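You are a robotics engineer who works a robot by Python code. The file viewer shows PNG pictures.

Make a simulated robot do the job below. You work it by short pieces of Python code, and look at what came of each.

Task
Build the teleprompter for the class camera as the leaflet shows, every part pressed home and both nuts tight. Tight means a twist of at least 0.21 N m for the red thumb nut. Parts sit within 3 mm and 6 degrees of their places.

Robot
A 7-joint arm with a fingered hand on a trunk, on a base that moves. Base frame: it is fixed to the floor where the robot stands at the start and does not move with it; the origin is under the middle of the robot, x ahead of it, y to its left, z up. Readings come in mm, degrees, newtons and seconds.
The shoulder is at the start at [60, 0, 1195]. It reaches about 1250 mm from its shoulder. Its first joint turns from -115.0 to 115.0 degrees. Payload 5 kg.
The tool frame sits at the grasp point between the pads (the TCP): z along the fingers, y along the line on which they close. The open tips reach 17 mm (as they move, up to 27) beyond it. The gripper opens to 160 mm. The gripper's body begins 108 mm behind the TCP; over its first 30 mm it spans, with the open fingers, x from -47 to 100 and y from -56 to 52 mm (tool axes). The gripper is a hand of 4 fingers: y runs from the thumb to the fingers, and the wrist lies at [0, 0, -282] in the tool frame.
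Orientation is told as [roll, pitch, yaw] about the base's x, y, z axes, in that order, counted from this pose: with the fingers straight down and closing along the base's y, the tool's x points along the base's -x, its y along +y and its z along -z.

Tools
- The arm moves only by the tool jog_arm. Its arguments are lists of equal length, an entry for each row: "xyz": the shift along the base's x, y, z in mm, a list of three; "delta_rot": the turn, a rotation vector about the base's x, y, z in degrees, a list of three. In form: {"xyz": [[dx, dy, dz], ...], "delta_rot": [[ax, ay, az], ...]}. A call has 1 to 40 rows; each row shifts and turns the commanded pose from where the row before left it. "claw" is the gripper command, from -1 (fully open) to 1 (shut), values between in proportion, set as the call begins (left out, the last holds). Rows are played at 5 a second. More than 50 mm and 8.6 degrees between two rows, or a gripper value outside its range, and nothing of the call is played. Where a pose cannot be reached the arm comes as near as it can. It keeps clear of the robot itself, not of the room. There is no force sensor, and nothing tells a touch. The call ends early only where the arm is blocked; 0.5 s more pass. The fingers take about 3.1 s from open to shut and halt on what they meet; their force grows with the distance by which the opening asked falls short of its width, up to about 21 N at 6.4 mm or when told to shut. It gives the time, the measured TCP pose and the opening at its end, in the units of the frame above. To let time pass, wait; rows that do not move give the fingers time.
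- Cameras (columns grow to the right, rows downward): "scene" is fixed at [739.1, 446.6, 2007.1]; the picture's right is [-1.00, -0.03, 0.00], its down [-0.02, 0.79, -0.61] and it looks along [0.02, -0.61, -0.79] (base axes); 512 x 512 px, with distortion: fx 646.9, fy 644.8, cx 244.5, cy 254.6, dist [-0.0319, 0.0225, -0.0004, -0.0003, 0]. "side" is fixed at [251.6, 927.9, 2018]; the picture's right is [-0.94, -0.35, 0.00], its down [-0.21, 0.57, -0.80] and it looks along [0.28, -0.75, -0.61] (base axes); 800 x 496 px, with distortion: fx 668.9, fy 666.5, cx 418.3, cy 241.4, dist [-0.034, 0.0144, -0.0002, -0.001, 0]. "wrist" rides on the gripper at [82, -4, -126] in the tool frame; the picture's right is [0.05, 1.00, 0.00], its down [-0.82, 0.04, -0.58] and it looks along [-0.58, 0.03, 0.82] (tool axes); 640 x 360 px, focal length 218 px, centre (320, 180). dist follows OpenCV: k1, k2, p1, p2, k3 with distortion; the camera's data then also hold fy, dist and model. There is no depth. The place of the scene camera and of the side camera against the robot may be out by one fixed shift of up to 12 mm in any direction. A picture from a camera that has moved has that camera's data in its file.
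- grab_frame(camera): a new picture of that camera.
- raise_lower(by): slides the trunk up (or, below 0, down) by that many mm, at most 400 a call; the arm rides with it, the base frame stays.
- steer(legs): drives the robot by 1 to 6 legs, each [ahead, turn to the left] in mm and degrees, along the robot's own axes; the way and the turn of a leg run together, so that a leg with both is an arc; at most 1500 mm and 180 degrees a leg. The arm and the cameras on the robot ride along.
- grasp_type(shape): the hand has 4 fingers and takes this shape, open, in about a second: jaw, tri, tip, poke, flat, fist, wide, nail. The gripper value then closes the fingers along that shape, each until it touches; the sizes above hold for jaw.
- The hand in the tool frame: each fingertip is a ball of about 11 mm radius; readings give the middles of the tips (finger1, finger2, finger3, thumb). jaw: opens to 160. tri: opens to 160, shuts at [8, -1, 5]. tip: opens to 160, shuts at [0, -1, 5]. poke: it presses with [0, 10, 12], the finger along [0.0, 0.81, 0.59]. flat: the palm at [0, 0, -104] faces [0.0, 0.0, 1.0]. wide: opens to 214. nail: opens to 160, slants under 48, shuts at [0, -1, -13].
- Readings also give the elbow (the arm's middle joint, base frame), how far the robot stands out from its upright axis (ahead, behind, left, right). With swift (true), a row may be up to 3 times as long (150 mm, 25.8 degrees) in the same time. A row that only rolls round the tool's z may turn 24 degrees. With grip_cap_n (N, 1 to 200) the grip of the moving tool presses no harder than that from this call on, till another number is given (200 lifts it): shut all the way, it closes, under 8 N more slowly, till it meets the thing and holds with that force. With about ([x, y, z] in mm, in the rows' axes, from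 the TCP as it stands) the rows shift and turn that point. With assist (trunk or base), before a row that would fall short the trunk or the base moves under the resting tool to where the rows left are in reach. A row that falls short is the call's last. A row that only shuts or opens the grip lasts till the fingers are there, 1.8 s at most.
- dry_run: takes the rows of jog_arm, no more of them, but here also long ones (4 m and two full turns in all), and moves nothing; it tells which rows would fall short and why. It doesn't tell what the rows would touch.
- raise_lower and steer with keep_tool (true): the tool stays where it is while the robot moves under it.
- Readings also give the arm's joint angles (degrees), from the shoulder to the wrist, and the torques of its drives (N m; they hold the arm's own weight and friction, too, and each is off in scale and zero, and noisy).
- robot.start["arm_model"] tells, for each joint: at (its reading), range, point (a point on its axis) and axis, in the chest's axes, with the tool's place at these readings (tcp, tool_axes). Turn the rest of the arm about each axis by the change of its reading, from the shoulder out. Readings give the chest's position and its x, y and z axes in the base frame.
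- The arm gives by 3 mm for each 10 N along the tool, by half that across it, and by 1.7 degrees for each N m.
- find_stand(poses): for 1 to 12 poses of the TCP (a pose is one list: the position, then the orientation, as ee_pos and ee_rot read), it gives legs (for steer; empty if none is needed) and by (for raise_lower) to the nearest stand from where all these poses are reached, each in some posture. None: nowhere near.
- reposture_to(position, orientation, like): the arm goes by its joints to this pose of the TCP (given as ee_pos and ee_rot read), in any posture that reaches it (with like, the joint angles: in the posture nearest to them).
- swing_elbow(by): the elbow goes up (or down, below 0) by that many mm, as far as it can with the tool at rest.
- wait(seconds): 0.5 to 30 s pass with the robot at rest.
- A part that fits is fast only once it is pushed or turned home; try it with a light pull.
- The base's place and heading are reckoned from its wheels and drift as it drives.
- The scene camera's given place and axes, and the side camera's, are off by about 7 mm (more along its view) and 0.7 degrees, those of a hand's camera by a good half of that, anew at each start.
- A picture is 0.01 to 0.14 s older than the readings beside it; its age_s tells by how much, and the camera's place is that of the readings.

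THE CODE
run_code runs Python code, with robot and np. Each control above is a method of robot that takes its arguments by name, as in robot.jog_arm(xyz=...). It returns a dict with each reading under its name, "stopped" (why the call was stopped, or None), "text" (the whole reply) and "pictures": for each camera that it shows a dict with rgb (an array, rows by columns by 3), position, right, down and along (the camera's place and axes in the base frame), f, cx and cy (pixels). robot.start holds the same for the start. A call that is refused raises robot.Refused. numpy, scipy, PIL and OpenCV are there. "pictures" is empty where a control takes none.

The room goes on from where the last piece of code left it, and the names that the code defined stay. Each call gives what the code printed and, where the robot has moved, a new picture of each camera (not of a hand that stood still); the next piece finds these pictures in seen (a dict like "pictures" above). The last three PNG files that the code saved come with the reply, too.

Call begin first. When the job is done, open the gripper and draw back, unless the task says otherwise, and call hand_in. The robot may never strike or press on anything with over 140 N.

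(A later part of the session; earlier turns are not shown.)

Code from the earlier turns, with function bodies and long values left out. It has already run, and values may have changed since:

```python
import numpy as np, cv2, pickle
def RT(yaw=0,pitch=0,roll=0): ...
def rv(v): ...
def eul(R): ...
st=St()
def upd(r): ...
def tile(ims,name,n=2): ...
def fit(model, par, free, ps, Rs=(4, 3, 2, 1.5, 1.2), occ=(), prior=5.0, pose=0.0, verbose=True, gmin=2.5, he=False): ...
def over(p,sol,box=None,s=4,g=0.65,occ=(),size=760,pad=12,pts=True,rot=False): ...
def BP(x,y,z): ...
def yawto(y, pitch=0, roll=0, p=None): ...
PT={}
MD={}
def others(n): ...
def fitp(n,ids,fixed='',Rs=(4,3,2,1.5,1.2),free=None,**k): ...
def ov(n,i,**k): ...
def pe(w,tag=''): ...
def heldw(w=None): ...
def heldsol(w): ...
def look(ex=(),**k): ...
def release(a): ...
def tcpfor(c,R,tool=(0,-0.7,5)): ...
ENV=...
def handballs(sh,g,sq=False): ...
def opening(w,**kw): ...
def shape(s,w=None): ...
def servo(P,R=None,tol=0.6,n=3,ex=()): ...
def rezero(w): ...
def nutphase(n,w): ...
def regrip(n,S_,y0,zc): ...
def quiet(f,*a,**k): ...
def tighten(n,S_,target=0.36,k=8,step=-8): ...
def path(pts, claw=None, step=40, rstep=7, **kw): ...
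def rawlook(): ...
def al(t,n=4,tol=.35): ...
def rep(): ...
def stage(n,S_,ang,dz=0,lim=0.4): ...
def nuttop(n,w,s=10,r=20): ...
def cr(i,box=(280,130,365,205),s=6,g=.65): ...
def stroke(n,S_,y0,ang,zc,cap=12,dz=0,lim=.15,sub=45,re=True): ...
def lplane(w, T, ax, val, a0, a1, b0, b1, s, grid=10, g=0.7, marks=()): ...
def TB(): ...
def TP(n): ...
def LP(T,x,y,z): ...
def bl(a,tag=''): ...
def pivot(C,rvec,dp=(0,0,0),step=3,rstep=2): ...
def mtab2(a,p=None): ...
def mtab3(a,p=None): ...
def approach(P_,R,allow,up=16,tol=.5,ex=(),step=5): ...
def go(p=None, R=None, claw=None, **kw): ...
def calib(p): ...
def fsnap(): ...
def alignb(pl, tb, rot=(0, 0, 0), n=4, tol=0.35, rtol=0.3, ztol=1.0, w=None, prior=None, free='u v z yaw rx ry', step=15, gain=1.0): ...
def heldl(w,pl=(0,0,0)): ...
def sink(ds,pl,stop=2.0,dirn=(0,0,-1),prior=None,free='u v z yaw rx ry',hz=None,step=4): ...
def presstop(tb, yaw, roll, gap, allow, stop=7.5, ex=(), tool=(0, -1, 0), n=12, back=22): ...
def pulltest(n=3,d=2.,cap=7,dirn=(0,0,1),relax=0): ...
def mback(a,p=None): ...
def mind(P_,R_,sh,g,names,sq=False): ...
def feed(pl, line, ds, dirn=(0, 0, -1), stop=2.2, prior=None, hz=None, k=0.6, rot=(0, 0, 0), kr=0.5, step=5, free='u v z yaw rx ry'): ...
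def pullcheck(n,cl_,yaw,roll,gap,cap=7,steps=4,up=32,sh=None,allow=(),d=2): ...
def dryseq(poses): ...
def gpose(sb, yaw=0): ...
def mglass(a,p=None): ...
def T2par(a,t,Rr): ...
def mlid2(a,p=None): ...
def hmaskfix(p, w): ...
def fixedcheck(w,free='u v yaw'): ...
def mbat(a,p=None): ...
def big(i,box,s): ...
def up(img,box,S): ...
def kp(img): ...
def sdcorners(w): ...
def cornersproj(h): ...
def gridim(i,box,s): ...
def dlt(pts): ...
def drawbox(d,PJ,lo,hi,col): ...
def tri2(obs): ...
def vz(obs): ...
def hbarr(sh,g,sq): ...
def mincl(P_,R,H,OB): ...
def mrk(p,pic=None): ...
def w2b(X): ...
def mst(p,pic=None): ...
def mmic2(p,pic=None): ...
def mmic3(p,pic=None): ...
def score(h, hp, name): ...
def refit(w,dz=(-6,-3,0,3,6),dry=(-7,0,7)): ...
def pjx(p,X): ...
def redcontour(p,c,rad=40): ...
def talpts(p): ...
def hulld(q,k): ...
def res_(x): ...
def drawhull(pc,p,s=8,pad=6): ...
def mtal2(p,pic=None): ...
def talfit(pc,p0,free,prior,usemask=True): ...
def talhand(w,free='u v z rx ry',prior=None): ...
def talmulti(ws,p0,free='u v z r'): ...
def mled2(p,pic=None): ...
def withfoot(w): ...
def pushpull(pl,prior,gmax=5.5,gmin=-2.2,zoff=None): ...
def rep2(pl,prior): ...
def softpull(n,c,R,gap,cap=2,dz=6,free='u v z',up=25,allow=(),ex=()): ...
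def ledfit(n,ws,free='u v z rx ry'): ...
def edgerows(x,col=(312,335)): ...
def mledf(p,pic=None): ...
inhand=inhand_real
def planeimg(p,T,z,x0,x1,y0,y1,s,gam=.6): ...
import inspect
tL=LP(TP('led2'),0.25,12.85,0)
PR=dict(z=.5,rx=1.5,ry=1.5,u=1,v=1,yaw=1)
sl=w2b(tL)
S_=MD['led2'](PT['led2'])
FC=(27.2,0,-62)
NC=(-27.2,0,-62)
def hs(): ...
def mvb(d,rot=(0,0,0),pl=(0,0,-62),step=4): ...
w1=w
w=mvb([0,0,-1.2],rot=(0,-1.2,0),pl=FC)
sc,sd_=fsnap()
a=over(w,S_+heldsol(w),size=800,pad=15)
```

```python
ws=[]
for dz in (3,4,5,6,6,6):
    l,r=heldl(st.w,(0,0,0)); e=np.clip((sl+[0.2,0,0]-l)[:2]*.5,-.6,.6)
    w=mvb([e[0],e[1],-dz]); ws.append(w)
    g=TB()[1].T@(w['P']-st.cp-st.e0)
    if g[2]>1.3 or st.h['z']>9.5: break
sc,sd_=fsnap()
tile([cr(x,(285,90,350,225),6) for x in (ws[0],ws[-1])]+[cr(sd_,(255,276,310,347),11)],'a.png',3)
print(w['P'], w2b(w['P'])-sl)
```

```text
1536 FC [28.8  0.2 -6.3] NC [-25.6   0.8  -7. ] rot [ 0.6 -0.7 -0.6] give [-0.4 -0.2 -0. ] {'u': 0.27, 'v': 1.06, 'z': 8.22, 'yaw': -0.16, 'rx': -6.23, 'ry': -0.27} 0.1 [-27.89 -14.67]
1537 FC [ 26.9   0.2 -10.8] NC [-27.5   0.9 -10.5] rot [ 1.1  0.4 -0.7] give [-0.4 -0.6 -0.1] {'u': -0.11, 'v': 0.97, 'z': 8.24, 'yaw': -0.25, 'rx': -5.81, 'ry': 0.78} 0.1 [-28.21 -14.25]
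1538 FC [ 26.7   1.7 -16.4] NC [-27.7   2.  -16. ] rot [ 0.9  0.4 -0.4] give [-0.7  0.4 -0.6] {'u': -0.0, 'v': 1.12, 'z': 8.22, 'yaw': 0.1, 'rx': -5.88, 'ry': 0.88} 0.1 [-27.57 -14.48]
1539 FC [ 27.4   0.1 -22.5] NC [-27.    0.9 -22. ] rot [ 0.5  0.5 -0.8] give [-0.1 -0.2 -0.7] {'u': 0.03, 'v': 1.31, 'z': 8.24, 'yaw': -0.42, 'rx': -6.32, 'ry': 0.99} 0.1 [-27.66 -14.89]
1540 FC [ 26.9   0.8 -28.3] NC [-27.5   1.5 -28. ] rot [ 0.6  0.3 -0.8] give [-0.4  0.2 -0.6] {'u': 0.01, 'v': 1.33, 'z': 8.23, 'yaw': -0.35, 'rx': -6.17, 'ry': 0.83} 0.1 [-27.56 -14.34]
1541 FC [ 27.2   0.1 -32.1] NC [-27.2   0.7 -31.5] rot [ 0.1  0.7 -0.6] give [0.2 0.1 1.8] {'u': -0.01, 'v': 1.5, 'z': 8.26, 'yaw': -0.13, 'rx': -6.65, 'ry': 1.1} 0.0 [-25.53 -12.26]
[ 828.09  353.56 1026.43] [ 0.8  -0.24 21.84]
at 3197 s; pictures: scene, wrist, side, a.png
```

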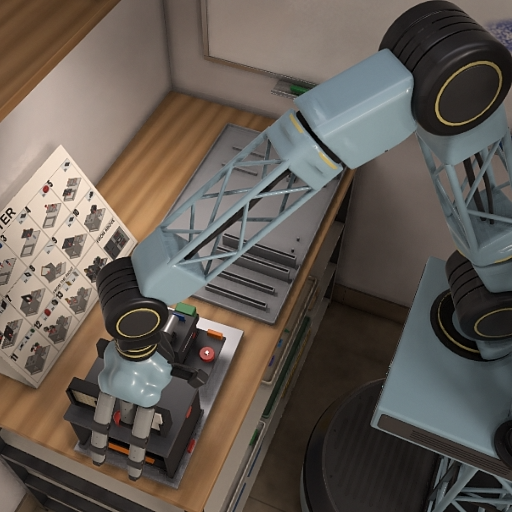

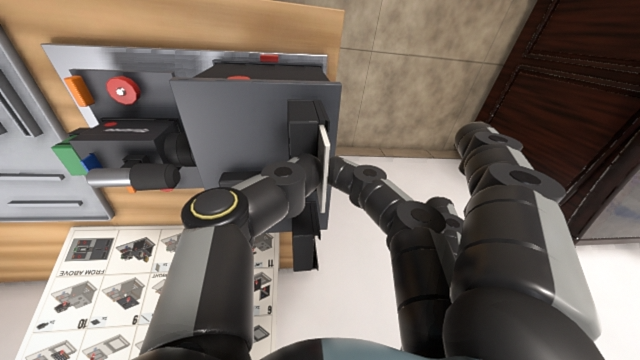

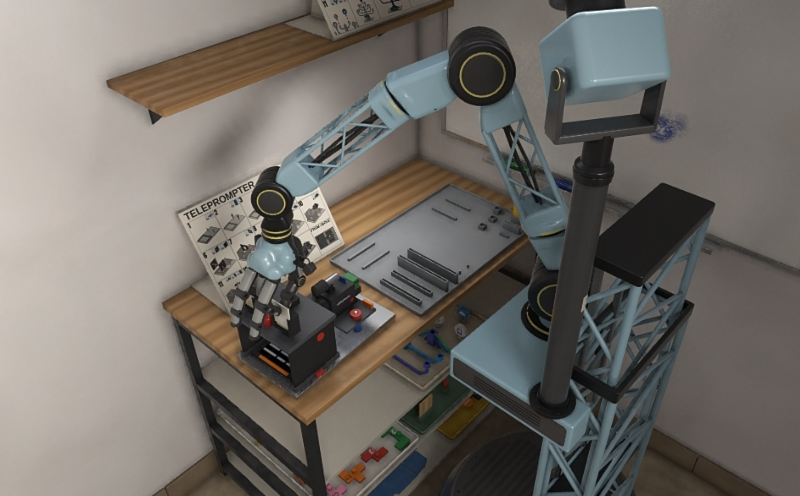

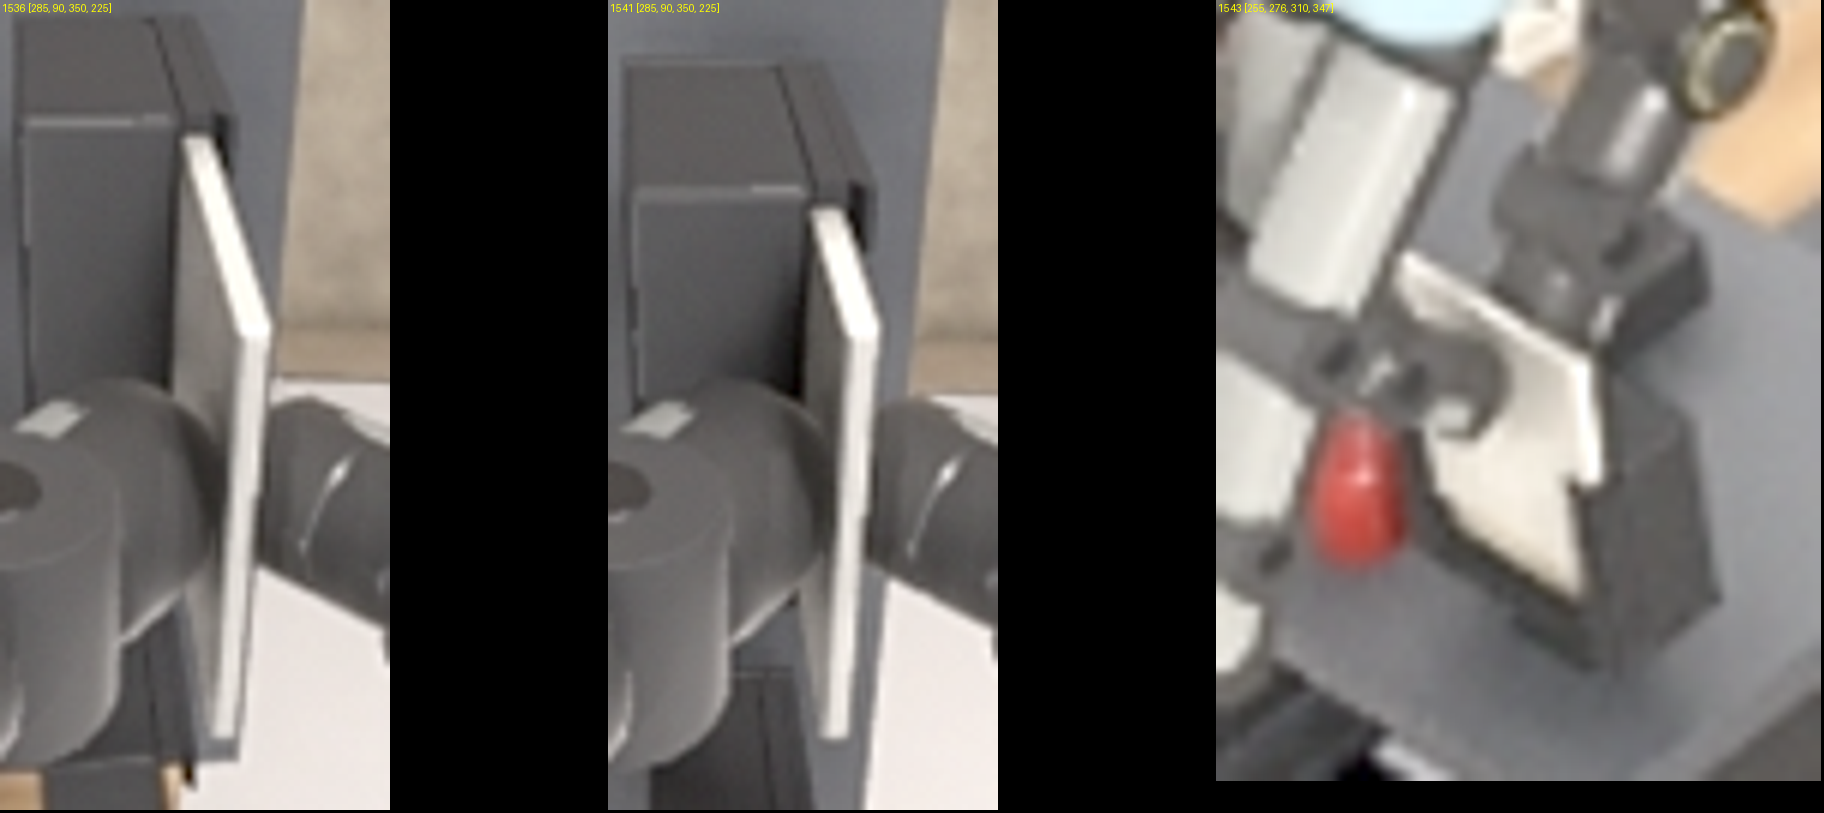

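```python
w=mvb([0,0,3])
par=heldw(w); print(par)
opening(14,grip_cap_n=200)
release(par); st.allow={'white','led2'}
w=look(['white']); w_a=w
go(st.cp+[0,0,30],step=6); w=look(['white']); pe(w)
sc,sd_=fsnap()
tile([cr(x,(280,90,360,225),6) for x in (w_a,w)]+[cr(sd_,(255,276,310,347),11)],'a.png',3)
```

```text
1544 FC [ 26.5  -0.  -31.8] NC [-27.9   0.5 -31.3] rot [-0.3  0.6 -0.6] give [-0.3  0.6 -0.9] {'u': -0.35, 'v': 1.27, 'z': 8.2, 'yaw': -0.1, 'rx': -7.06, 'ry': 1.01} 0.0 [-27.78 -13.43]
{'u': np.float64(827.1652324292627), 'v': np.float64(354.31146865146604), 'z': np.float64(1035.0691836417575), 'yaw': np.float64(2.9215457518624577), 'rx': np.float64(-0.33486489826571403), 'ry': np.float64(0.542871544916143), 'w': 27.2, 't': 1.5, 'h': 62}
 1546 P [ 828.06  353.49 1056.74] ypr [ 3.03 -0.44  6.83] P-cp [ 0.34  0.14 -0.68] read-P [-0.83 -0.29  0.36] gap 13.4
at 3203 s; pictures: scene, wrist, side, a.png
```

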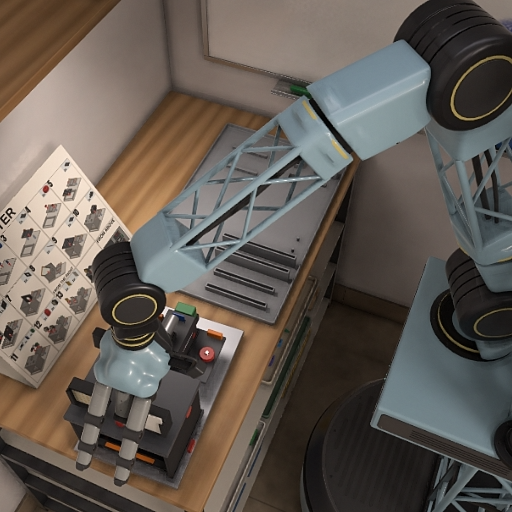

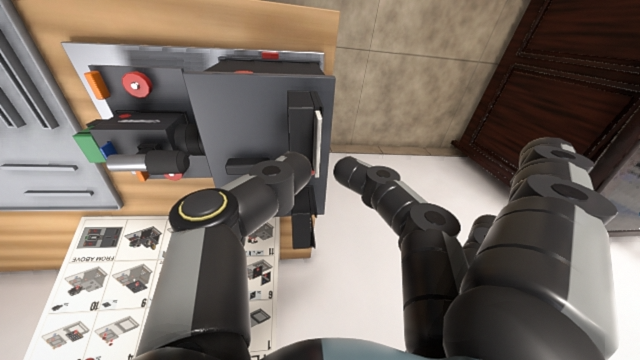

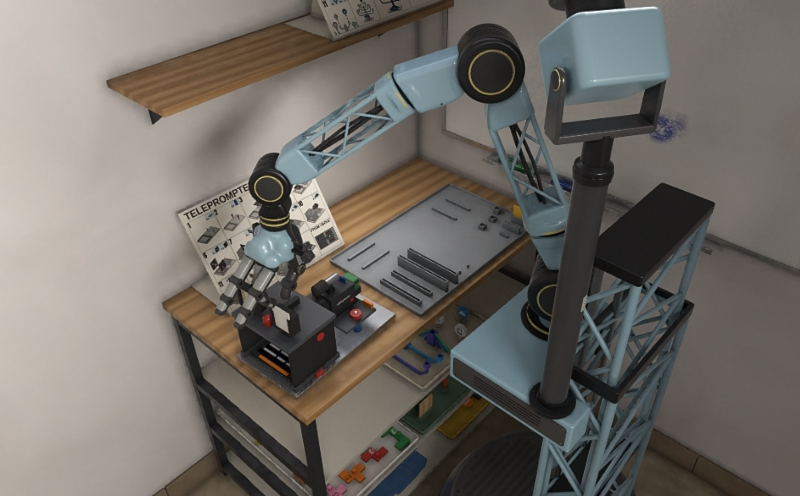

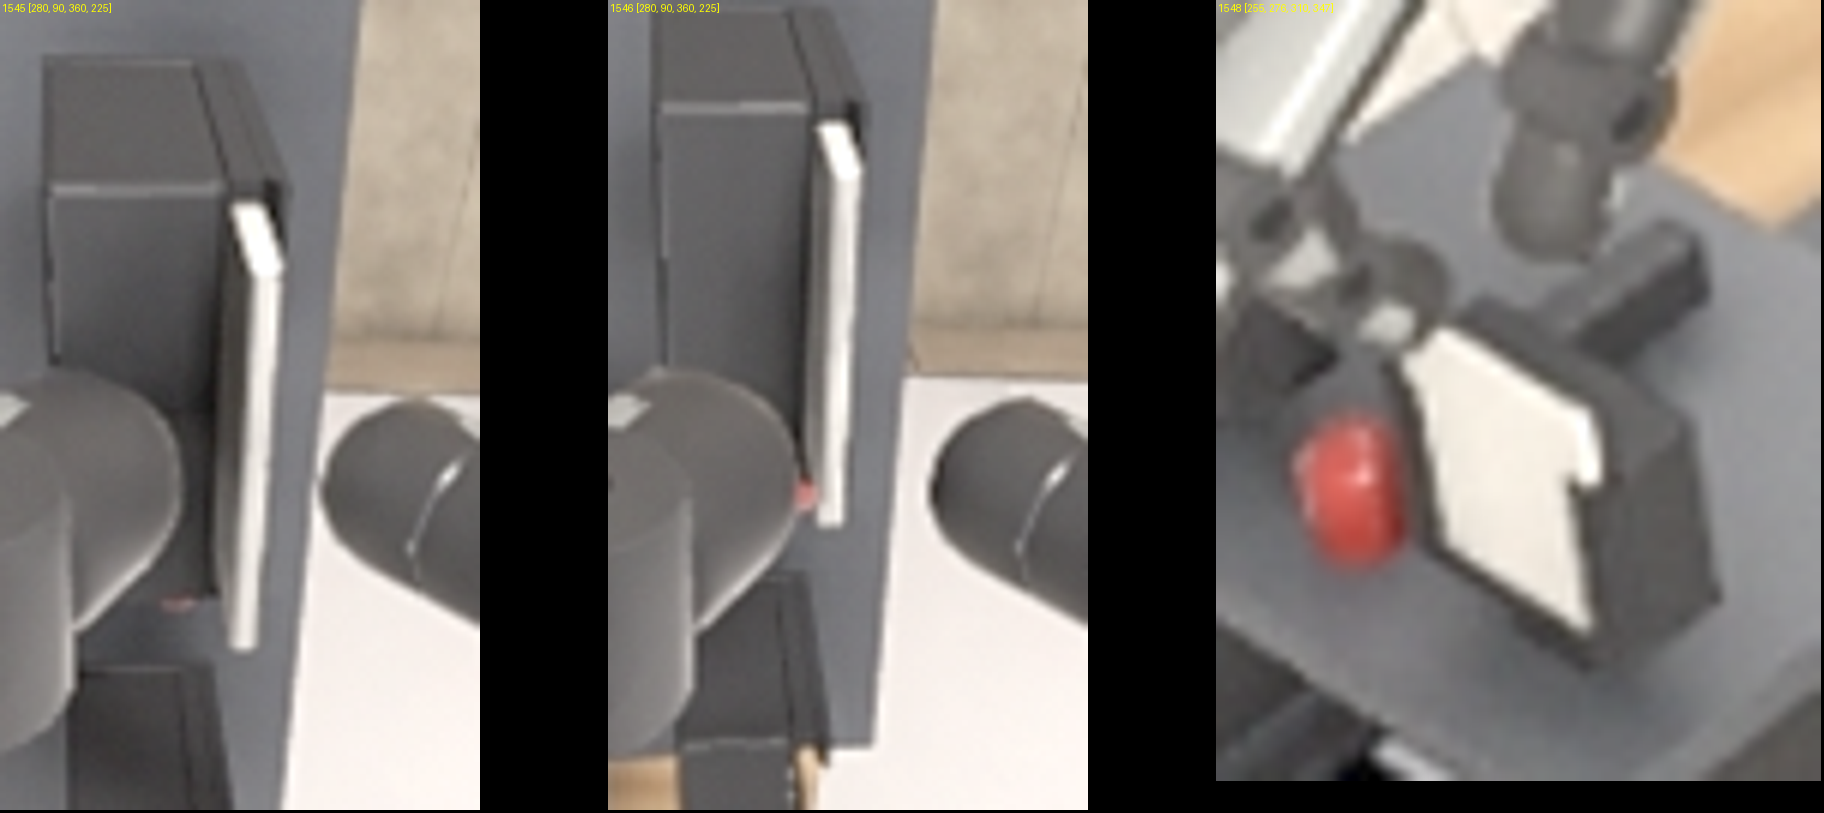

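```python
PT['white'].update(z=1004.6+14,yaw=3.6,rx=0,ry=0,u=tL[0],v=tL[1])
fitp('white',[w_a['id'],w['id']],free='u v z yaw'.split(),Rs=(5,3,2,1.5,1.2))
print(w2b(TP('white')[0])-sl)
tile([ov('white',w_a,size=700,pad=20),ov('white',w,size=700,pad=20),ov('white',sd_,size=700,pad=12)],'a.png',3)
print(list(ENV.keys()))
OB={n:ENV[n] for n in ENV}
OB.update({n:MD[n](PT[n]) for n in ('r5','r6','r7')})
cy_=LP(TP('yel'),0,0,-13)
for yaw in (0.5,):
  for roll in (0,-4,-8,-12,-16,-20):
    R=RT(yaw,0,roll); P_=tcpfor(cy_,R,(0,-1,5))
    print(yaw,roll,[mincl(P_+[0,0,dz],R,hbarr('tip',g,sq),OB) for dz,g,sq in ((0,11,False),(0,3,True),(15,3,True),(30,3,True),(25,11,False))])
```

```text
white fit n=88 med|e|=0.19 in=0.75: u 829.24(0.51), v 354.93(0.18), z 1018.13(0.94), yaw 3.70(0.23)
[ 2.03  1.06 13.53]
['table', 'tray', 'rim', 'wall', 'pentray', 'shelf', 'leaflet', 'bars', 'pegs', 'stands']
0.5 0 [(-13.0, 'pentray', 'thumb-2'), (-11.8, 'pentray', 'thumb-2'), (-15.0, 'pentray', 'thumb-2'), (-16.2, 'pentray', 'thumb-2'), (-18.4, 'pentray', 'thumb-2')]
0.5 -4 [(-10.6, 'pentray', 'thumb-2'), (-8.8, 'pentray', 'thumb-2'), (-12.1, 'pentray', 'thumb-2'), (-12.1, 'pentray', 'thumb-2'), (-14.2, 'pentray', 'thumb-2')]
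0.5 -8 [(-5.3, 'pentray', 'thumb-2'), (-3.7, 'pentray', 'thumb-2'), (-7.8, 'pentray', 'thumb-2'), (-7.8, 'pentray', 'thumb-2'), (-9.8, 'pentray', 'thumb-2')]
0.5 -12 [(-3.6, 'pentray', 'thumb-2'), (-1.4, 'pentray', 'thumb-2'), (-3.2, 'pentray', 'thumb-2'), (-3.2, 'pentray', 'thumb-2'), (-5.2, 'pentray', 'thumb-2')]
0.5 -16 [(-0.0, 'pentray', 'thumb-2'), (2.1, 'pentray', 'thumb-2'), (1.5, 'pentray', 'thumb-2'), (1.8, 'pentray', 'thumb-2'), (-0.4, 'pentray', 'thumb-2')]
0.5 -20 [(4.6, 'pentray', 'thumb-2'), (1.5, 'rim', 'f1-tip'), (6.4, 'pentray', 'thumb-2'), (7.1, 'pentray', 'thumb-2'), (4.7, 'pentray', 'thumb-2')]
at 3203 s; pictures: none, as the robot has not moved
```

```python
for s in ENV['pentray']+ENV['wall']+ENV['rim']: print({k:(np.round(v,1).tolist() if isinstance(v,np.ndarray) else v) for k,v in s.items() if k in('lo','hi','t')})
for sh in ('jaw','tip'):
  print(sh,[(b[0],np.round(b[1]).astype(int).tolist(),b[2]) for b in handballs(sh,3,True)])
print(RT(180,0,10).round(2))
for sh in ('jaw','tri','tip'):
 for yaw in (-179.5,):
  for roll in (0,6,12,18):
    R=RT(yaw,0,roll); P_=tcpfor(cy_,R,(0,-1,5))
    try: print(sh,yaw,roll,[mincl(P_+[0,0,dz],R,hbarr(sh,g,sq),OB) for dz,g,sq in ((0,11,False),(0,3,True),(15,3,True),(30,3,True),(25,11,False))])
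    except Exception as e: print(sh,e)
```

```text
), ('f1-1', [30, 31, -10], np.float64(12.0)), ('f1-1', [30, 35, -18], np.float64(12.200000000000001)), ('f1-1', [30, 38, -26], np.float64(12.399999999999999)), ('f1-1', [30, 41, -34], np.float64(12.6)), ('f1-1', [30, 45, -41], np.float64(12.8)), ('f1-2', [30, 48, -49], np.float64(13.0)), ('f1-2', [30, 46, -62], np.float64(13.200000000000001)), ('f1-2', [30, 44, -74], np.float64(13.4)), ('f1-2', [30, 42, -87], np.float64(13.600000000000001)), ('f1-2', [30, 40, -99], np.float64(13.8)), ('f2-tip', [0, 12, 6], np.float64(11.0)), ('f2-0', [0, 16, 3], np.float64(11.200000000000001)), ('f2-0', [0, 20, 0], np.float64(11.4)), ('f2-0', [0, 24, -4], np.float64(11.6)), ('f2-0', [0, 28, -7], np.float64(11.8)), ('f2-1', [0, 31, -10], np.float64(12.0)), ('f2-1', [0, 35, -18], np.float64(12.200000000000001)), ('f2-1', [0, 38, -26], np.float64(12.399999999999999)), ('f2-1', [0, 41, -34], np.float64(12.6)), ('f2-1', [0, 45, -41], np.float64(12.8)), ('f2-2', [0, 48, -49], np.float64(13.0)), ('f2-2', [0, 46, -62], np.float64(13.200000000000001)), ('f2-2', [0, 44, -74], np.float64(13.4)), ('f2-2', [0, 42, -87], np.float64(13.600000000000001)), ('f2-2', [0, 40, -99], np.float64(13.8)), ('f3-tip', [-30, 12, 6], np.float64(11.0)), ('f3-0', [-30, 16, 3], np.float64(11.200000000000001)), ('f3-0', [-30, 20, 0], np.float64(11.4)), ('f3-0', [-30, 24, -4], np.float64(11.6)), ('f3-0', [-30, 28, -7], np.float64(11.8)), ('f3-1', [-30, 31, -10], np.float64(12.0)), ('f3-1', [-30, 35, -18], np.float64(12.200000000000001)), ('f3-1', [-30, 38, -26], np.float64(12.399999999999999)), ('f3-1', [-30, 41, -34], np.float64(12.6)), ('f3-1', [-30, 45, -41], np.float64(12.8)), ('f3-2', [-30, 48, -49], np.float64(13.0)), ('f3-2', [-30, 46, -62], np.float64(13.200000000000001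)), ('f3-2', [-30, 44, -74], np.float64(13.4)), ('f3-2', [-30, 42, -87], np.float64(13.600000000000001)), ('f3-2', [-30, 40, -99], np.float64(13.8)), ('palm', [-30, -30, -126], 24), ('palm', [-30, -30, -150], 24), ('palm', [-30, 0, -126], 24), ('palm', [-30, 0, -150], 24), ('palm', [-30, 30, -126], 24), ('palm', [-30, 30, -150], 24), ('palm', [0, -30, -126], 24), ('palm', [0, -30, -150], 24), ('palm', [0, 0, -126], 24), ('palm', [0, 0, -150], 24), ('palm', [0, 30, -126], 24), ('palm', [0, 30, -150], 24), ('palm', [30, -30, -126], 24), ('palm', [30, -30, -150], 24), ('palm', [30, 0, -126], 24), ('palm', [30, 0, -150], 24), ('palm', [30, 30, -126], 24), ('palm', [30, 30, -150], 24), ('camera', [88, -5, -132], 22), ('camera', [60, -5, -150], 15), ('wrist', [0, 0, -210], 45), ('wrist', [0, 0, -282], 70)]
tip [('thumb-tip', [0, -14, 4], np.float64(12.3)), ('thumb-0', [0, -17, 0], np.float64(12.640000000000002)), ('thumb-0', [0, -19, -4], np.float64(12.98)), ('thumb-0', [0, -21, -8], np.float64(13.32)), ('thumb-0', [0, -23, -12], np.float64(13.66)), ('thumb-1', [0, -25, -16], np.float64(14.0)), ('thumb-1', [0, -31, -23], np.float64(14.600000000000001)), ('thumb-1', [0, -36, -31], np.float64(15.200000000000001)), ('thumb-1', [0, -42, -38], np.float64(15.8)), ('thumb-1', [0, -47, -45], np.float64(16.400000000000002)), ('thumb-2', [0, -53, -52], np.float64(17.0)), ('thumb-2', [0, -50, -65], np.float64(17.200000000000003)), ('thumb-2', [0, -48, -77], np.float64(17.4)), ('thumb-2', [0, -45, -90], np.float64(17.6)), ('thumb-2', [0, -43, -102], np.float64(17.8)), ('f1-tip', [30, 109, -3], np.float64(11.0)), ('f1-0', [30, 106, -6], np.float64(11.200000000000001)), ('f1-0', [30, 103, -10], np.float64(11.4)), ('f1-0', [30, 101, -13], np.float64(11.6)), ('f1-0', [30, 98, -17], np.float64(11.8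)), ('f1-1', [30, 95, -20], np.float64(12.0)), ('f1-1', [30, 90, -28], np.float64(12.200000000000001)), ('f1-1', [30, 84, -35], np.float64(12.399999999999999)), ('f1-1', [30, 79, -43], np.float64(12.6)), ('f1-1', [30, 73, -50], np.float64(12.8)), ('f1-2', [30, 68, -58], np.float64(13.0)), ('f1-2', [30, 62, -69], np.float64(13.200000000000001)), ('f1-2', [30, 56, -80], np.float64(13.4)), ('f1-2', [30, 50, -90], np.float64(13.600000000000001)), ('f1-2', [30, 44, -101], np.float64(13.8)), ('f2-tip', [0, 12, 6], np.float64(11.0)), ('f2-0', [0, 16, 3], np.float64(11.200000000000001)), ('f2-0', [0, 20, 0], np.float64(11.4)), ('f2-0', [0, 24, -4], np.float64(11.6)), ('f2-0', [0, 28, -7], np.float64(11.8)), ('f2-1', [0, 31, -10], np.float64(12.0)), ('f2-1', [0, 35, -18], np.float64(12.200000000000001)), ('f2-1', [0, 38, -26], np.float64(12.399999999999999)), ('f2-1', [0, 41, -34], np.float64(12.6)), ('f2-1', [0, 45, -41], np.float64(12.8)), ('f2-2', [0, 48, -49], np.float64(13.0)), ('f2-2', [0, 46, -62], np.float64(13.200000000000001)), ('f2-2', [0, 44, -74], np.float64(13.4)), ('f2-2', [0, 42, -87], np.float64(13.600000000000001)), ('f2-2', [0, 40, -99], np.float64(13.8)), ('f3-tip', [-30, 109, -3], np.float64(11.0)), ('f3-0', [-30, 106, -6], np.float64(11.200000000000001)), ('f3-0', [-30, 103, -10], np.float64(11.4)), ('f3-0', [-30, 101, -13], np.float64(11.6)), ('f3-0', [-30, 98, -17], np.float64(11.8)), ('f3-1', [-30, 95, -20], np.float64(12.0)), ('f3-1', [-30, 90, -28], np.float64(12.200000000000001)), ('f3-1', [-30, 84, -35], np.float64(12.399999999999999)), ('f3-1', [-30, 79, -43], np.float64(12.6)), ('f3-1', [-30, 73, -50], np.float64(12.8)), ('f3-2', [-30, 68, -58], np.float64(13.0)), ('f3-2', [-30, 62, -69], np.float64(13.200000000000001)), ('f3-2', [-30, 56, -80], np.float64(13.4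)), ('f3-2', [-30, 50, -90], np.float64(13.600000000000001)), ('f3-2', [-30, 44, -101], np.float64(13.8)), ('palm', [-30, -30, -126], 24), ('palm', [-30, -30, -150], 24), ('palm', [-30, 0, -126], 24), ('palm', [-30, 0, -150], 24), ('palm', [-30, 30, -126], 24), ('palm', [-30, 30, -150], 24), ('palm', [0, -30, -126], 24), ('palm', [0, -30, -150], 24), ('palm', [0, 0, -126], 24), ('palm', [0, 0, -150], 24), ('palm', [0, 30, -126], 24), ('palm', [0, 30, -150], 24), ('palm', [30, -30, -126], 24), ('palm', [30, -30, -150], 24), ('palm', [30, 0, -126], 24), ('palm', [30, 0, -150], 24), ('palm', [30, 30, -126], 24), ('palm', [30, 30, -150], 24), ('camera', [88, -5, -132], 22), ('camera', [60, -5, -150], 15), ('wrist', [0, 0, -210], 45), ('wrist', [0, 0, -282], 70)]
[[ 1.   -0.   -0.  ]
 [-0.   -0.98 -0.17]
 [ 0.    0.17 -0.98]]
jaw -179.5 0 [(-7.6, 'pentray', 'f3-2'), (-6.1, 'pentray', 'f3-2'), (-7.9, 'pentray', 'f3-2'), (-9.7, 'pentray', 'f3-2'), (-12.3, 'pentray', 'f3-2')]
jaw -179.5 6 [(-2.4, 'pentray', 'f3-2'), (-0.3, 'pentray', 'f3-2'), (-3.7, 'pentray', 'f3-2'), (-3.7, 'pentray', 'f3-2'), (-6.3, 'pentray', 'f3-2')]
jaw -179.5 12 [(3.5, 'pentray', 'f3-2'), (6.1, 'pentray', 'f3-2'), (2.7, 'pentray', 'f3-2'), (2.7, 'pentray', 'f3-2'), (0.2, 'pentray', 'f3-2')]
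jaw -179.5 18 [(8.1, 'pentray', 'f3-2'), (8.2, 'r6', 'thumb-tip'), (9.5, 'pentray', 'f3-2'), (9.5, 'pentray', 'f3-2'), (7.1, 'pentray', 'f3-2')]
tri -179.5 0 [(-41.7, 'wall', 'f3-tip'), (-26.7, 'wall', 'f3-tip'), (-26.7, 'wall', 'f3-tip'), (-26.7, 'wall', 'f3-tip'), (-41.7, 'wall', 'f3-tip')]
tri -179.5 6 [(-39.0, 'wall', 'f3-tip'), (-25.3, 'wall', 'f3-tip'), (-25.3, 'wall', 'f3-tip'), (-25.3, 'wall', 'f3-tip'), (-39.0, 'wall', 'f3-tip')]
tri -179.5 12 [(-35.0, 'wall', 'f3-tip'), (-22.6, 'wall', 'f3-tip'), (-22.6, 'wall', 'f3-tip'), (-25.1, 'pentray', 'f3-1'), (-35.0, 'wall', 'f3-tip')]
tri -179.5 18 [(-29.7, 'wall', 'f3-tip'), (-18.8, 'wall', 'f3-tip'), (-21.4, 'pentray', 'f3-1'), (-26.0, 'pentray', 'f3-1'), (-29.7, 'wall', 'f3-tip')]
tip -179.5 0 [(-41.7, 'wall', 'f3-tip'), (-26.7, 'wall', 'f3-tip'), (-26.7, 'wall', 'f3-tip'), (-26.7, 'wall', 'f3-tip'), (-41.7, 'wall', 'f3-tip')]
tip -179.5 6 [(-39.0, 'wall', 'f3-tip'), (-25.3, 'wall', 'f3-tip'), (-25.3, 'wall', 'f3-tip'), (-25.3, 'wall', 'f3-tip'), (-39.0, 'wall', 'f3-tip')]
tip -179.5 12 [(-35.0, 'wall', 'f3-tip'), (-22.6, 'wall', 'f3-tip'), (-22.6, 'wall', 'f3-tip'), (-25.1, 'pentray', 'f3-1'), (-35.0, 'wall', 'f3-tip')]
tip -179.5 18 [(-29.7, 'wall', 'f3-tip'), (-18.8, 'wall', 'f3-tip'), (-21.4, 'pentray', 'f3-1'), (-26.0, 'pentray', 'f3-1'), (-29.7, 'wall', 'f3-tip')]
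at 3203 s; pictures: none, as the robot has not moved
```

```python
for s in ENV['pentray']+ENV['wall']: print({k:(np.round(v,1).tolist() if isinstance(v,np.ndarray) else v) for k,v in s.items() if k in('lo','hi','t')})
PT['white'].update(u=tL[0],v=tL[1],z=1018.3)
OB['yel']=MD['yel'](PT['yel'])
OB2={k:v for k,v in OB.items() if k!='yel'}
for roll in (13,15,17):
    R=RT(-179.5,0,roll); P_=tcpfor(cy_,R,(0,-1,5))
    print(roll,P_.round(1),[mincl(P_+[0,dv,dz],R,hbarr('jaw',g,sq),OB2) for dv,dz,g,sq in ((0,0,10,False),(0,0,3,True),(0,15,3,True),(0,30,3,True),(0,15,10,False),(0,25,10,False),(8,40,10,False),(20,60,10,False))])
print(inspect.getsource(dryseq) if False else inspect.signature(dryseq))
st.allow=set()
go(st.cp+[0,0,35],step=10)
go([850,-150,1095],RT(0,0,0)); st.yaw=0
shape('jaw',10)
yawto(-179.5,0,0,[820,-330,1020])
w=look(); pe(w); print(st.gap)
```

```text
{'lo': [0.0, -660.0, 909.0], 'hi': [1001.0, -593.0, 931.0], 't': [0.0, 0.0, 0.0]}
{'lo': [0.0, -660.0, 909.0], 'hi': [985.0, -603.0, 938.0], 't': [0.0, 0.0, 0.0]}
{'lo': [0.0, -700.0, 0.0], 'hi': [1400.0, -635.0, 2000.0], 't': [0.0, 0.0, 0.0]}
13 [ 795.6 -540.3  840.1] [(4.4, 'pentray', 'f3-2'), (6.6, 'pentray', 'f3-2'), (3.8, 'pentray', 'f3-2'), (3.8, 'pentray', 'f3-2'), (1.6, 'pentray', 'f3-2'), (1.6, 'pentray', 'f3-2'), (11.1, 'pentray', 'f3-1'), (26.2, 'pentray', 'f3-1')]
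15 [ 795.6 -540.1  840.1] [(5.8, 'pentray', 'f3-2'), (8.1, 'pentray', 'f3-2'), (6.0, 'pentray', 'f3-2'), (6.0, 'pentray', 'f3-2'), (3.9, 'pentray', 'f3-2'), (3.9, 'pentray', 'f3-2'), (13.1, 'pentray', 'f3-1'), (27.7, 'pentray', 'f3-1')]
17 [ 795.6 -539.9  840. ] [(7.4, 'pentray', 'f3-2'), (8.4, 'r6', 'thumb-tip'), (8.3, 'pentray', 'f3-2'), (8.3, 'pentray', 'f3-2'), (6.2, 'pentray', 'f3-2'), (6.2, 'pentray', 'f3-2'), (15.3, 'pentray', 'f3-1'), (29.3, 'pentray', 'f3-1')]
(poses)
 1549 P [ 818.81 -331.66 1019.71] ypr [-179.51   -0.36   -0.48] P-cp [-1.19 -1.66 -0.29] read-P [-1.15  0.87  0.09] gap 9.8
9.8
at 3219 s; pictures: scene, wrist, side
```

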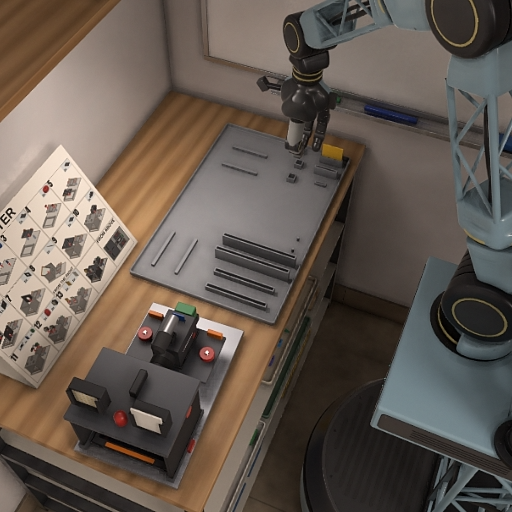

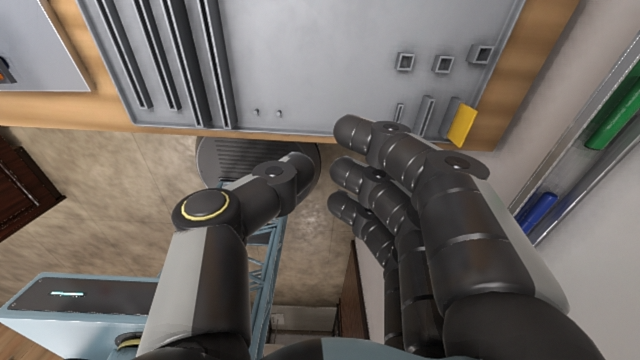

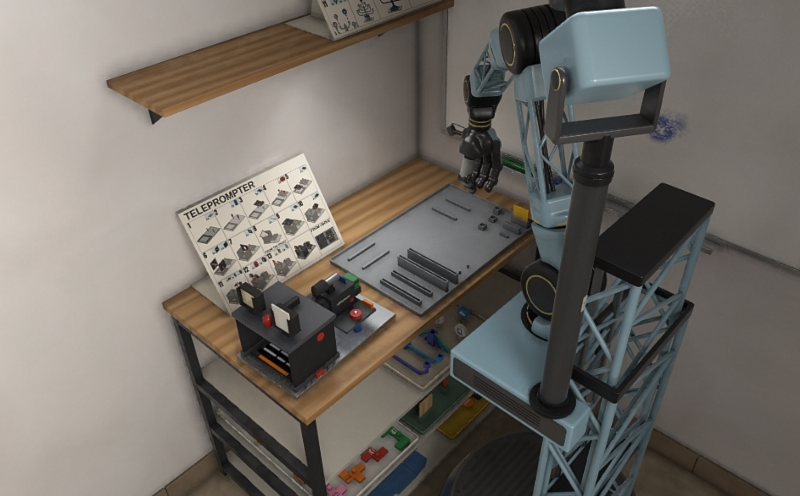

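```python
R=RT(-179.5,0,15); P_=tcpfor(cy_,R,(0,-1,5))
tL1=LP(TP('led1'),0.25,12.85,0); print(tL1)
try:
    print(dryseq([(P_+[0,25,70],R),(P_+[0,0,25],R),(P_,R),(P_+[0,0,35],R),(P_+[0,100,120],R),([850,-200,1095],RT(-179.5,0,7)),([tL1[0],tL1[1],1095],RT(-176.5,0,7)),([tL1[0],tL1[1],1025],RT(-176.5,0,7))]))
except Exception as e: print('ERR',e)
go(P_+[0,35,85],R,step=25)
w=look(['yel']); pe(w)
w=servo(P_+[0,12,48],R,n=2,tol=.8,ex=['yel']); pe(w)
S_=sum([MD[n](PT[n]) for n in ('yel','r5','r6','r7')],[])
tile([over(w,S_,size=800,pad=20),over(w,[dict(s,ghost=False) for s in ENV['pentray'][:1]],size=800,pad=20)],'a.png',2)
```

```text
[ 943.29  360.65 1004.69]
every row is in reach
fingertips at the last pose, as now bent (base frame): [[1032.0, -44.0, 1021.0], [1004.0, -35.0, 1021.0], [975.0, -26.0, 1022.0], [1014.0, -3.0, 1019.0]]
{'stopped': None, 'text': 'every row is in reach\nfingertips at the last pose, as now bent (base frame): [[1032.0, -44.0, 1021.0], [1004.0, -35.0, 1021.0], [975.0, -26.0, 1022.0], [1014.0, -3.0, 1019.0]]', 'every row is in reach': '', 'fingertips at the last pose, as now bent (base frame)': [[1032.0, -44.0, 1021.0], [1004.0, -35.0, 1021.0], [975.0, -26.0, 1022.0], [1014.0, -3.0, 1019.0]], 'pictures': {}}
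Traceback (most recent call last):
  File "code337", line 7, in <module>
    w=look(['yel']); pe(w)
ValueError: need at least one array to concatenate
at 3222 s; pictures: scene, wrist, side
```

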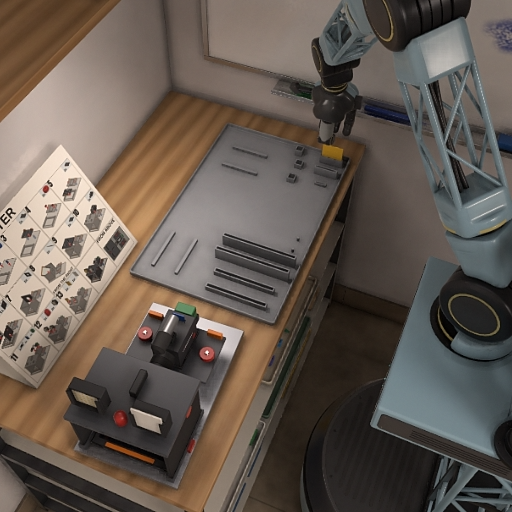

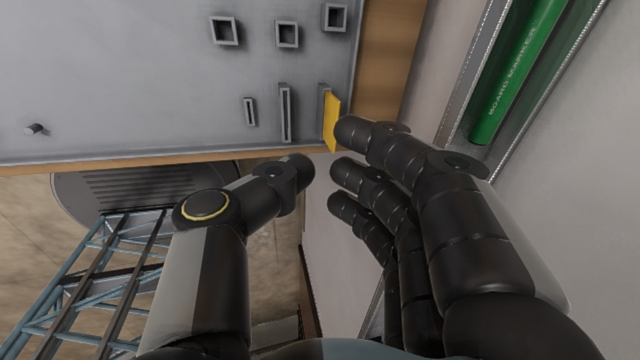

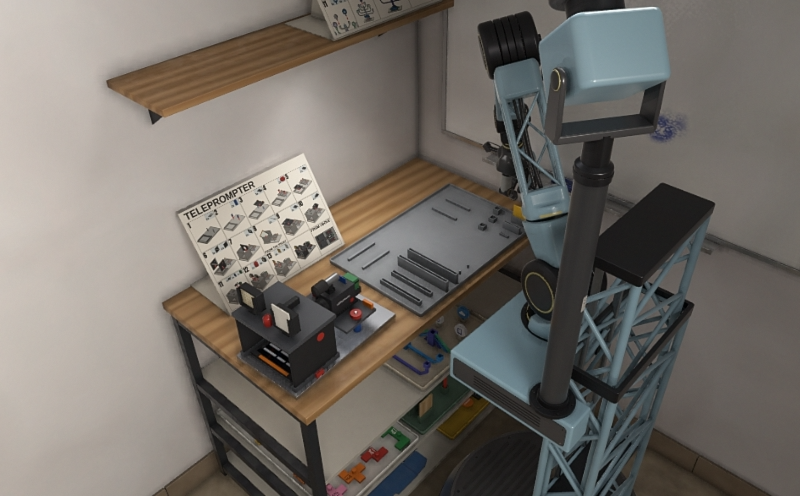

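```python
w=rawlook(); print(w['id'],w['P'].round(1),eul(w['R']).round(2), (w['P']-st.cp).round(1))
yel0=dict(PT['yel'])
fy=fit(MD['yel'],PT['yel'],['u','v','z'],[w],Rs=(5,3,2,1.5,1.2),occ=others('yel'),prior=dict(z=.7,u=3,v=3))
S_=MD['yel'](fy)
tile([over(w,S_,size=800,pad=30),over(w,[dict(s,ghost=False) for s in ENV['pentray'][:1]],size=800,pad=20)],'a.png',2)
r=robot.wait(seconds=.5); print([ (k,r[k]) for k in r if 'elbow' in k]); upd(r); None
```

```text
1551 [ 794.3 -505.6  924.9] [-179.6   -0.2   14.4] [-1.3 -0.4 -0.2]
fit n=32 med|e|=0.11 in=0.94: u 795.27(0.32), v -540.85(0.31), z 848.07(0.63)
[('elbow', [524.2, -369.8, 1517.1])]
at 3223 s; pictures: scene, wrist, side, a.png
```

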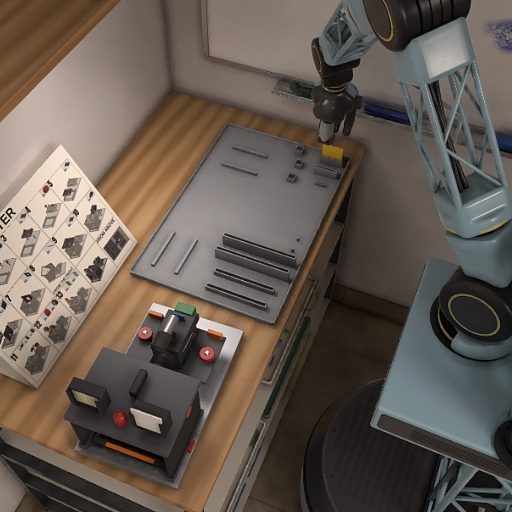

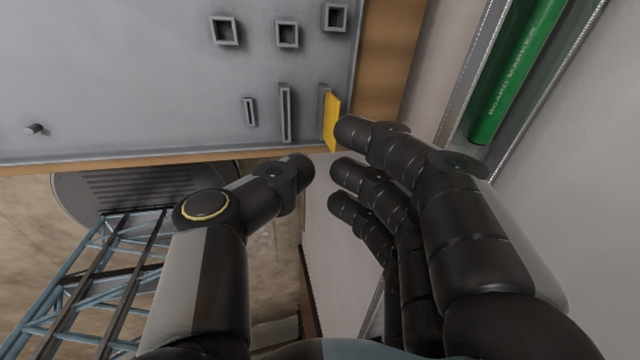

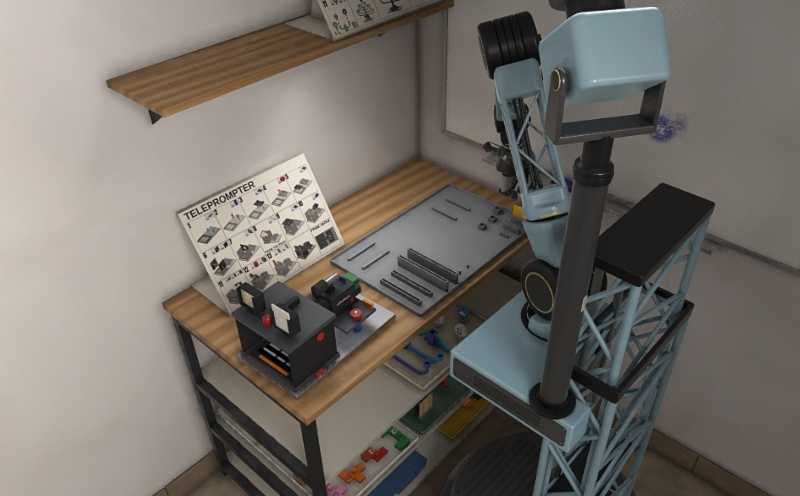

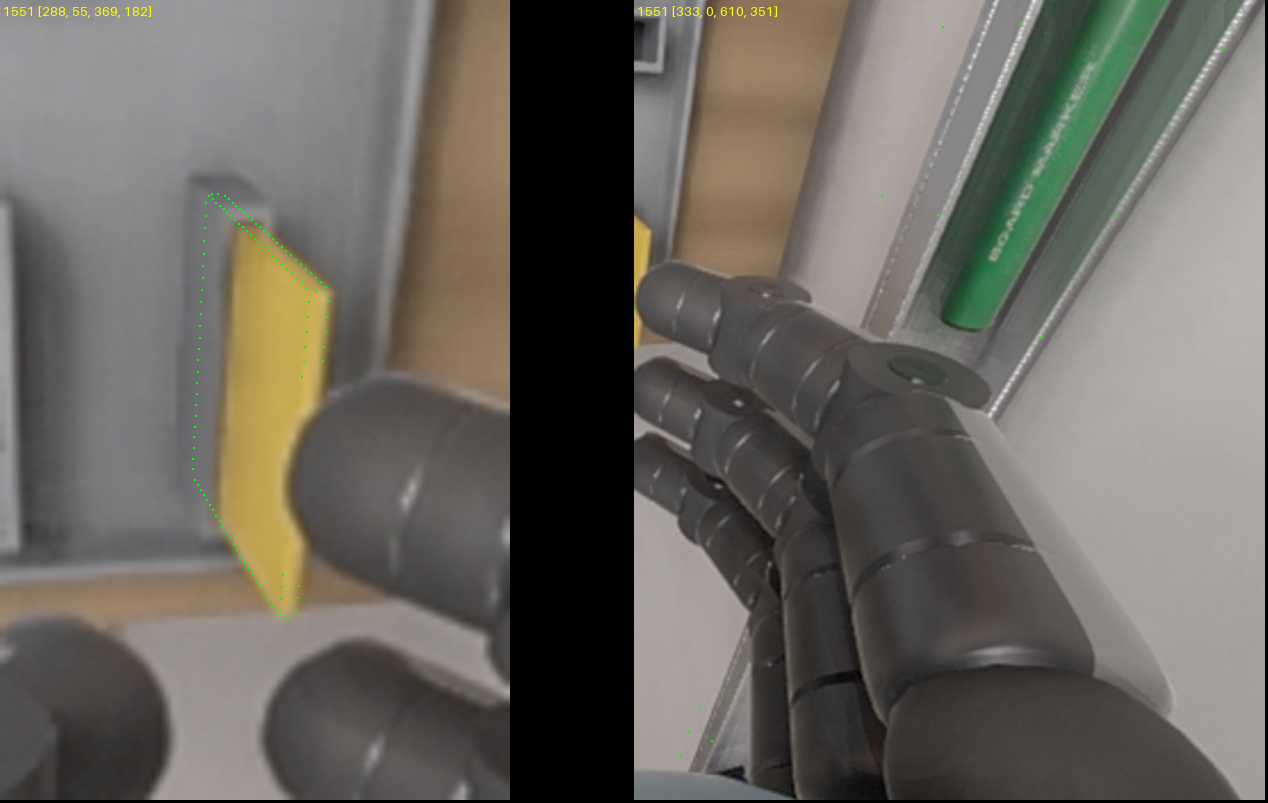

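```python
def ylook():
    w=rawlook()
    fy=fit(MD['yel'],yel0,['u','v','z'],[w],Rs=(4,3,2,1.5,1.2),occ=others('yel'),prior=dict(z=.5,u=3,v=3),verbose=False)
    d=np.array([fy[k]-yel0[k] for k in 'uvz']); w['Pc']=w['P']-d
    print(w['id'],'raw',w['P'].round(1),'off',d.round(2),'err',(w['Pc']-P_).round(1),'P-cp',(w['P']-st.cp).round(1),eul(w['R']).round(1),st.gap,st.tq[[0,1,3]]); return w
st.allow={'yel','pentray'}
go(P_+[1,12,48],R,step=12); w=ylook()
go(st.cp+(P_+[0,1,26]-w['Pc']),step=6); w=ylook()
sc,sd_=fsnap()
tile([cr(w,(270,70,400,240),5),cr(sc,(290,70,380,180),7)],'a.png',2)
```

```text
1552 raw [ 795.2 -528.1  887.7] off [-0.16 -0.74  0.03] err [-0.3 12.8 47.6] P-cp [-1.4  0.  -0.4] [-179.7   -0.3   14.3] 9.8 [ -1.92 -32.42 -11.8 ]
1553 raw [ 796.9 -539.9  869.9] off [-0.49 -0.89  0.04] err [ 1.7  1.1 29.8] P-cp [-0.  -0.   3.4] [-179.7   -0.3   14.3] 9.8 [ -1.83 -33.45 -10.95]
at 3226 s; pictures: scene, wrist, side, a.png
```

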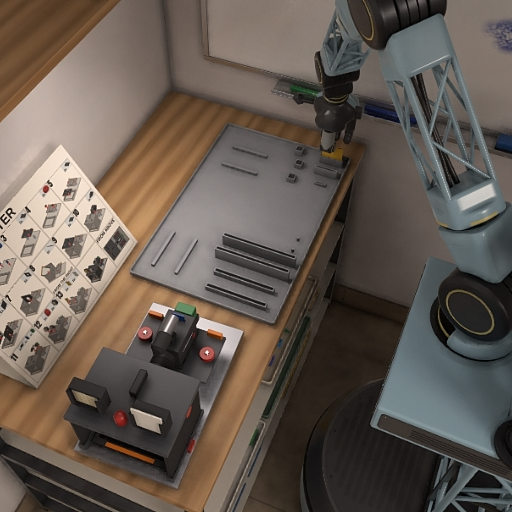

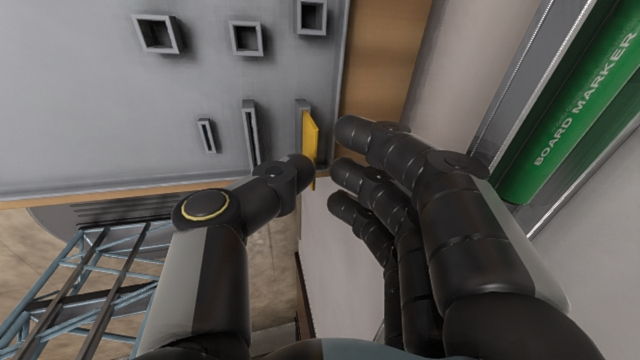

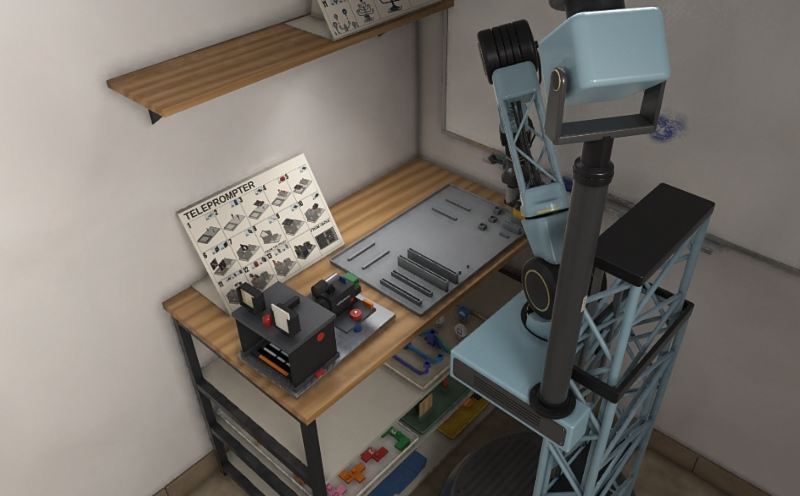

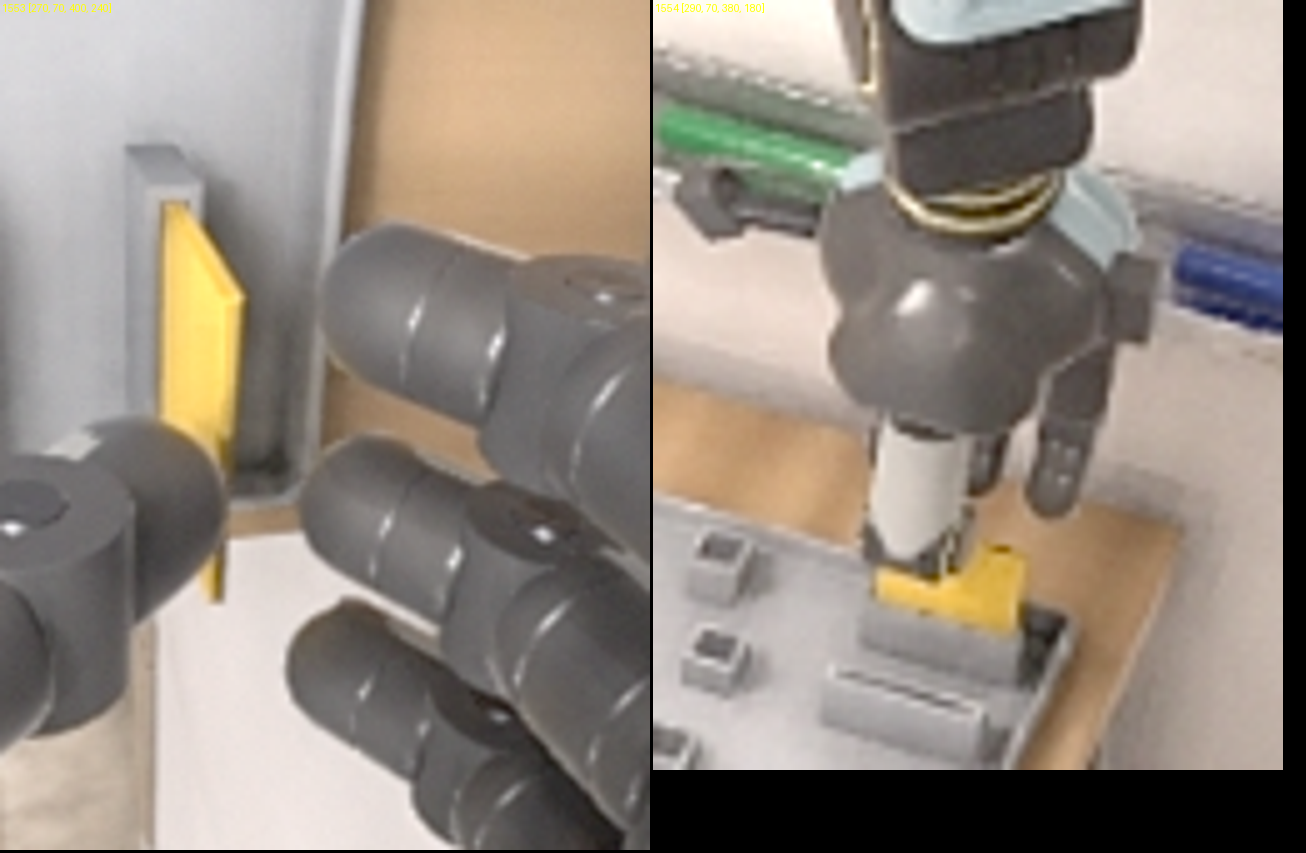

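```python
r=upd(robot.wait(seconds=1.0)); w=ylook()
print(r['text'][:1200])
print([mincl(w['P'],w['R'],hbarr('jaw',10,False),{k:OB[k]}) for k in ('pentray','yel')])
```

```text
1556 raw [ 796.8 -539.9  869.9] off [-0.47 -0.89  0.04] err [ 1.6  1.1 29.8] P-cp [-0.1 -0.   3.4] [-179.7   -0.3   14.3] 9.8 [ -1.7  -33.06 -10.89]
time: 3227.3
ee_pos: [536.5, -799.1, 869.8]
ee_rot: [14.3, -0.3, 158.3]
finger_gap: 9.8
shape: jaw
fingertips: [[30.4, 15.1, 6.4], [0.0, 14.8, 6.3], [-30.0, 16.2, 5.5], [0.2, -18.3, 4.4]]
joint angles: [22.7, 34.8, -27.0, 113.7, 11.2, 24.8, 35.1]
joint torques: [-1.89, -33.12, -4.98, -10.91, -0.64, 0.06, -0.19]
elbow: [535.0, -427.8, 1481.9]
trunk travel left (down, up): [-451.0, 539.0]
robot x, y, heading: [273.4, -162.9, -22.7]
stands out: [594.0, 310.0, 350.0, 542.0]
chest position: [272.4, -164.2, 1096.3]
chest axes: [[0.9229, -0.385, -0.0001], [0.385, 0.9229, 0.0001], [0.0, -0.0001, 1.0]]
[(3.5, 'pentray', 'f3-2'), (8.2, 'yel', 'thumb-tip')]
at 3228 s; pictures: scene, wrist, side
```

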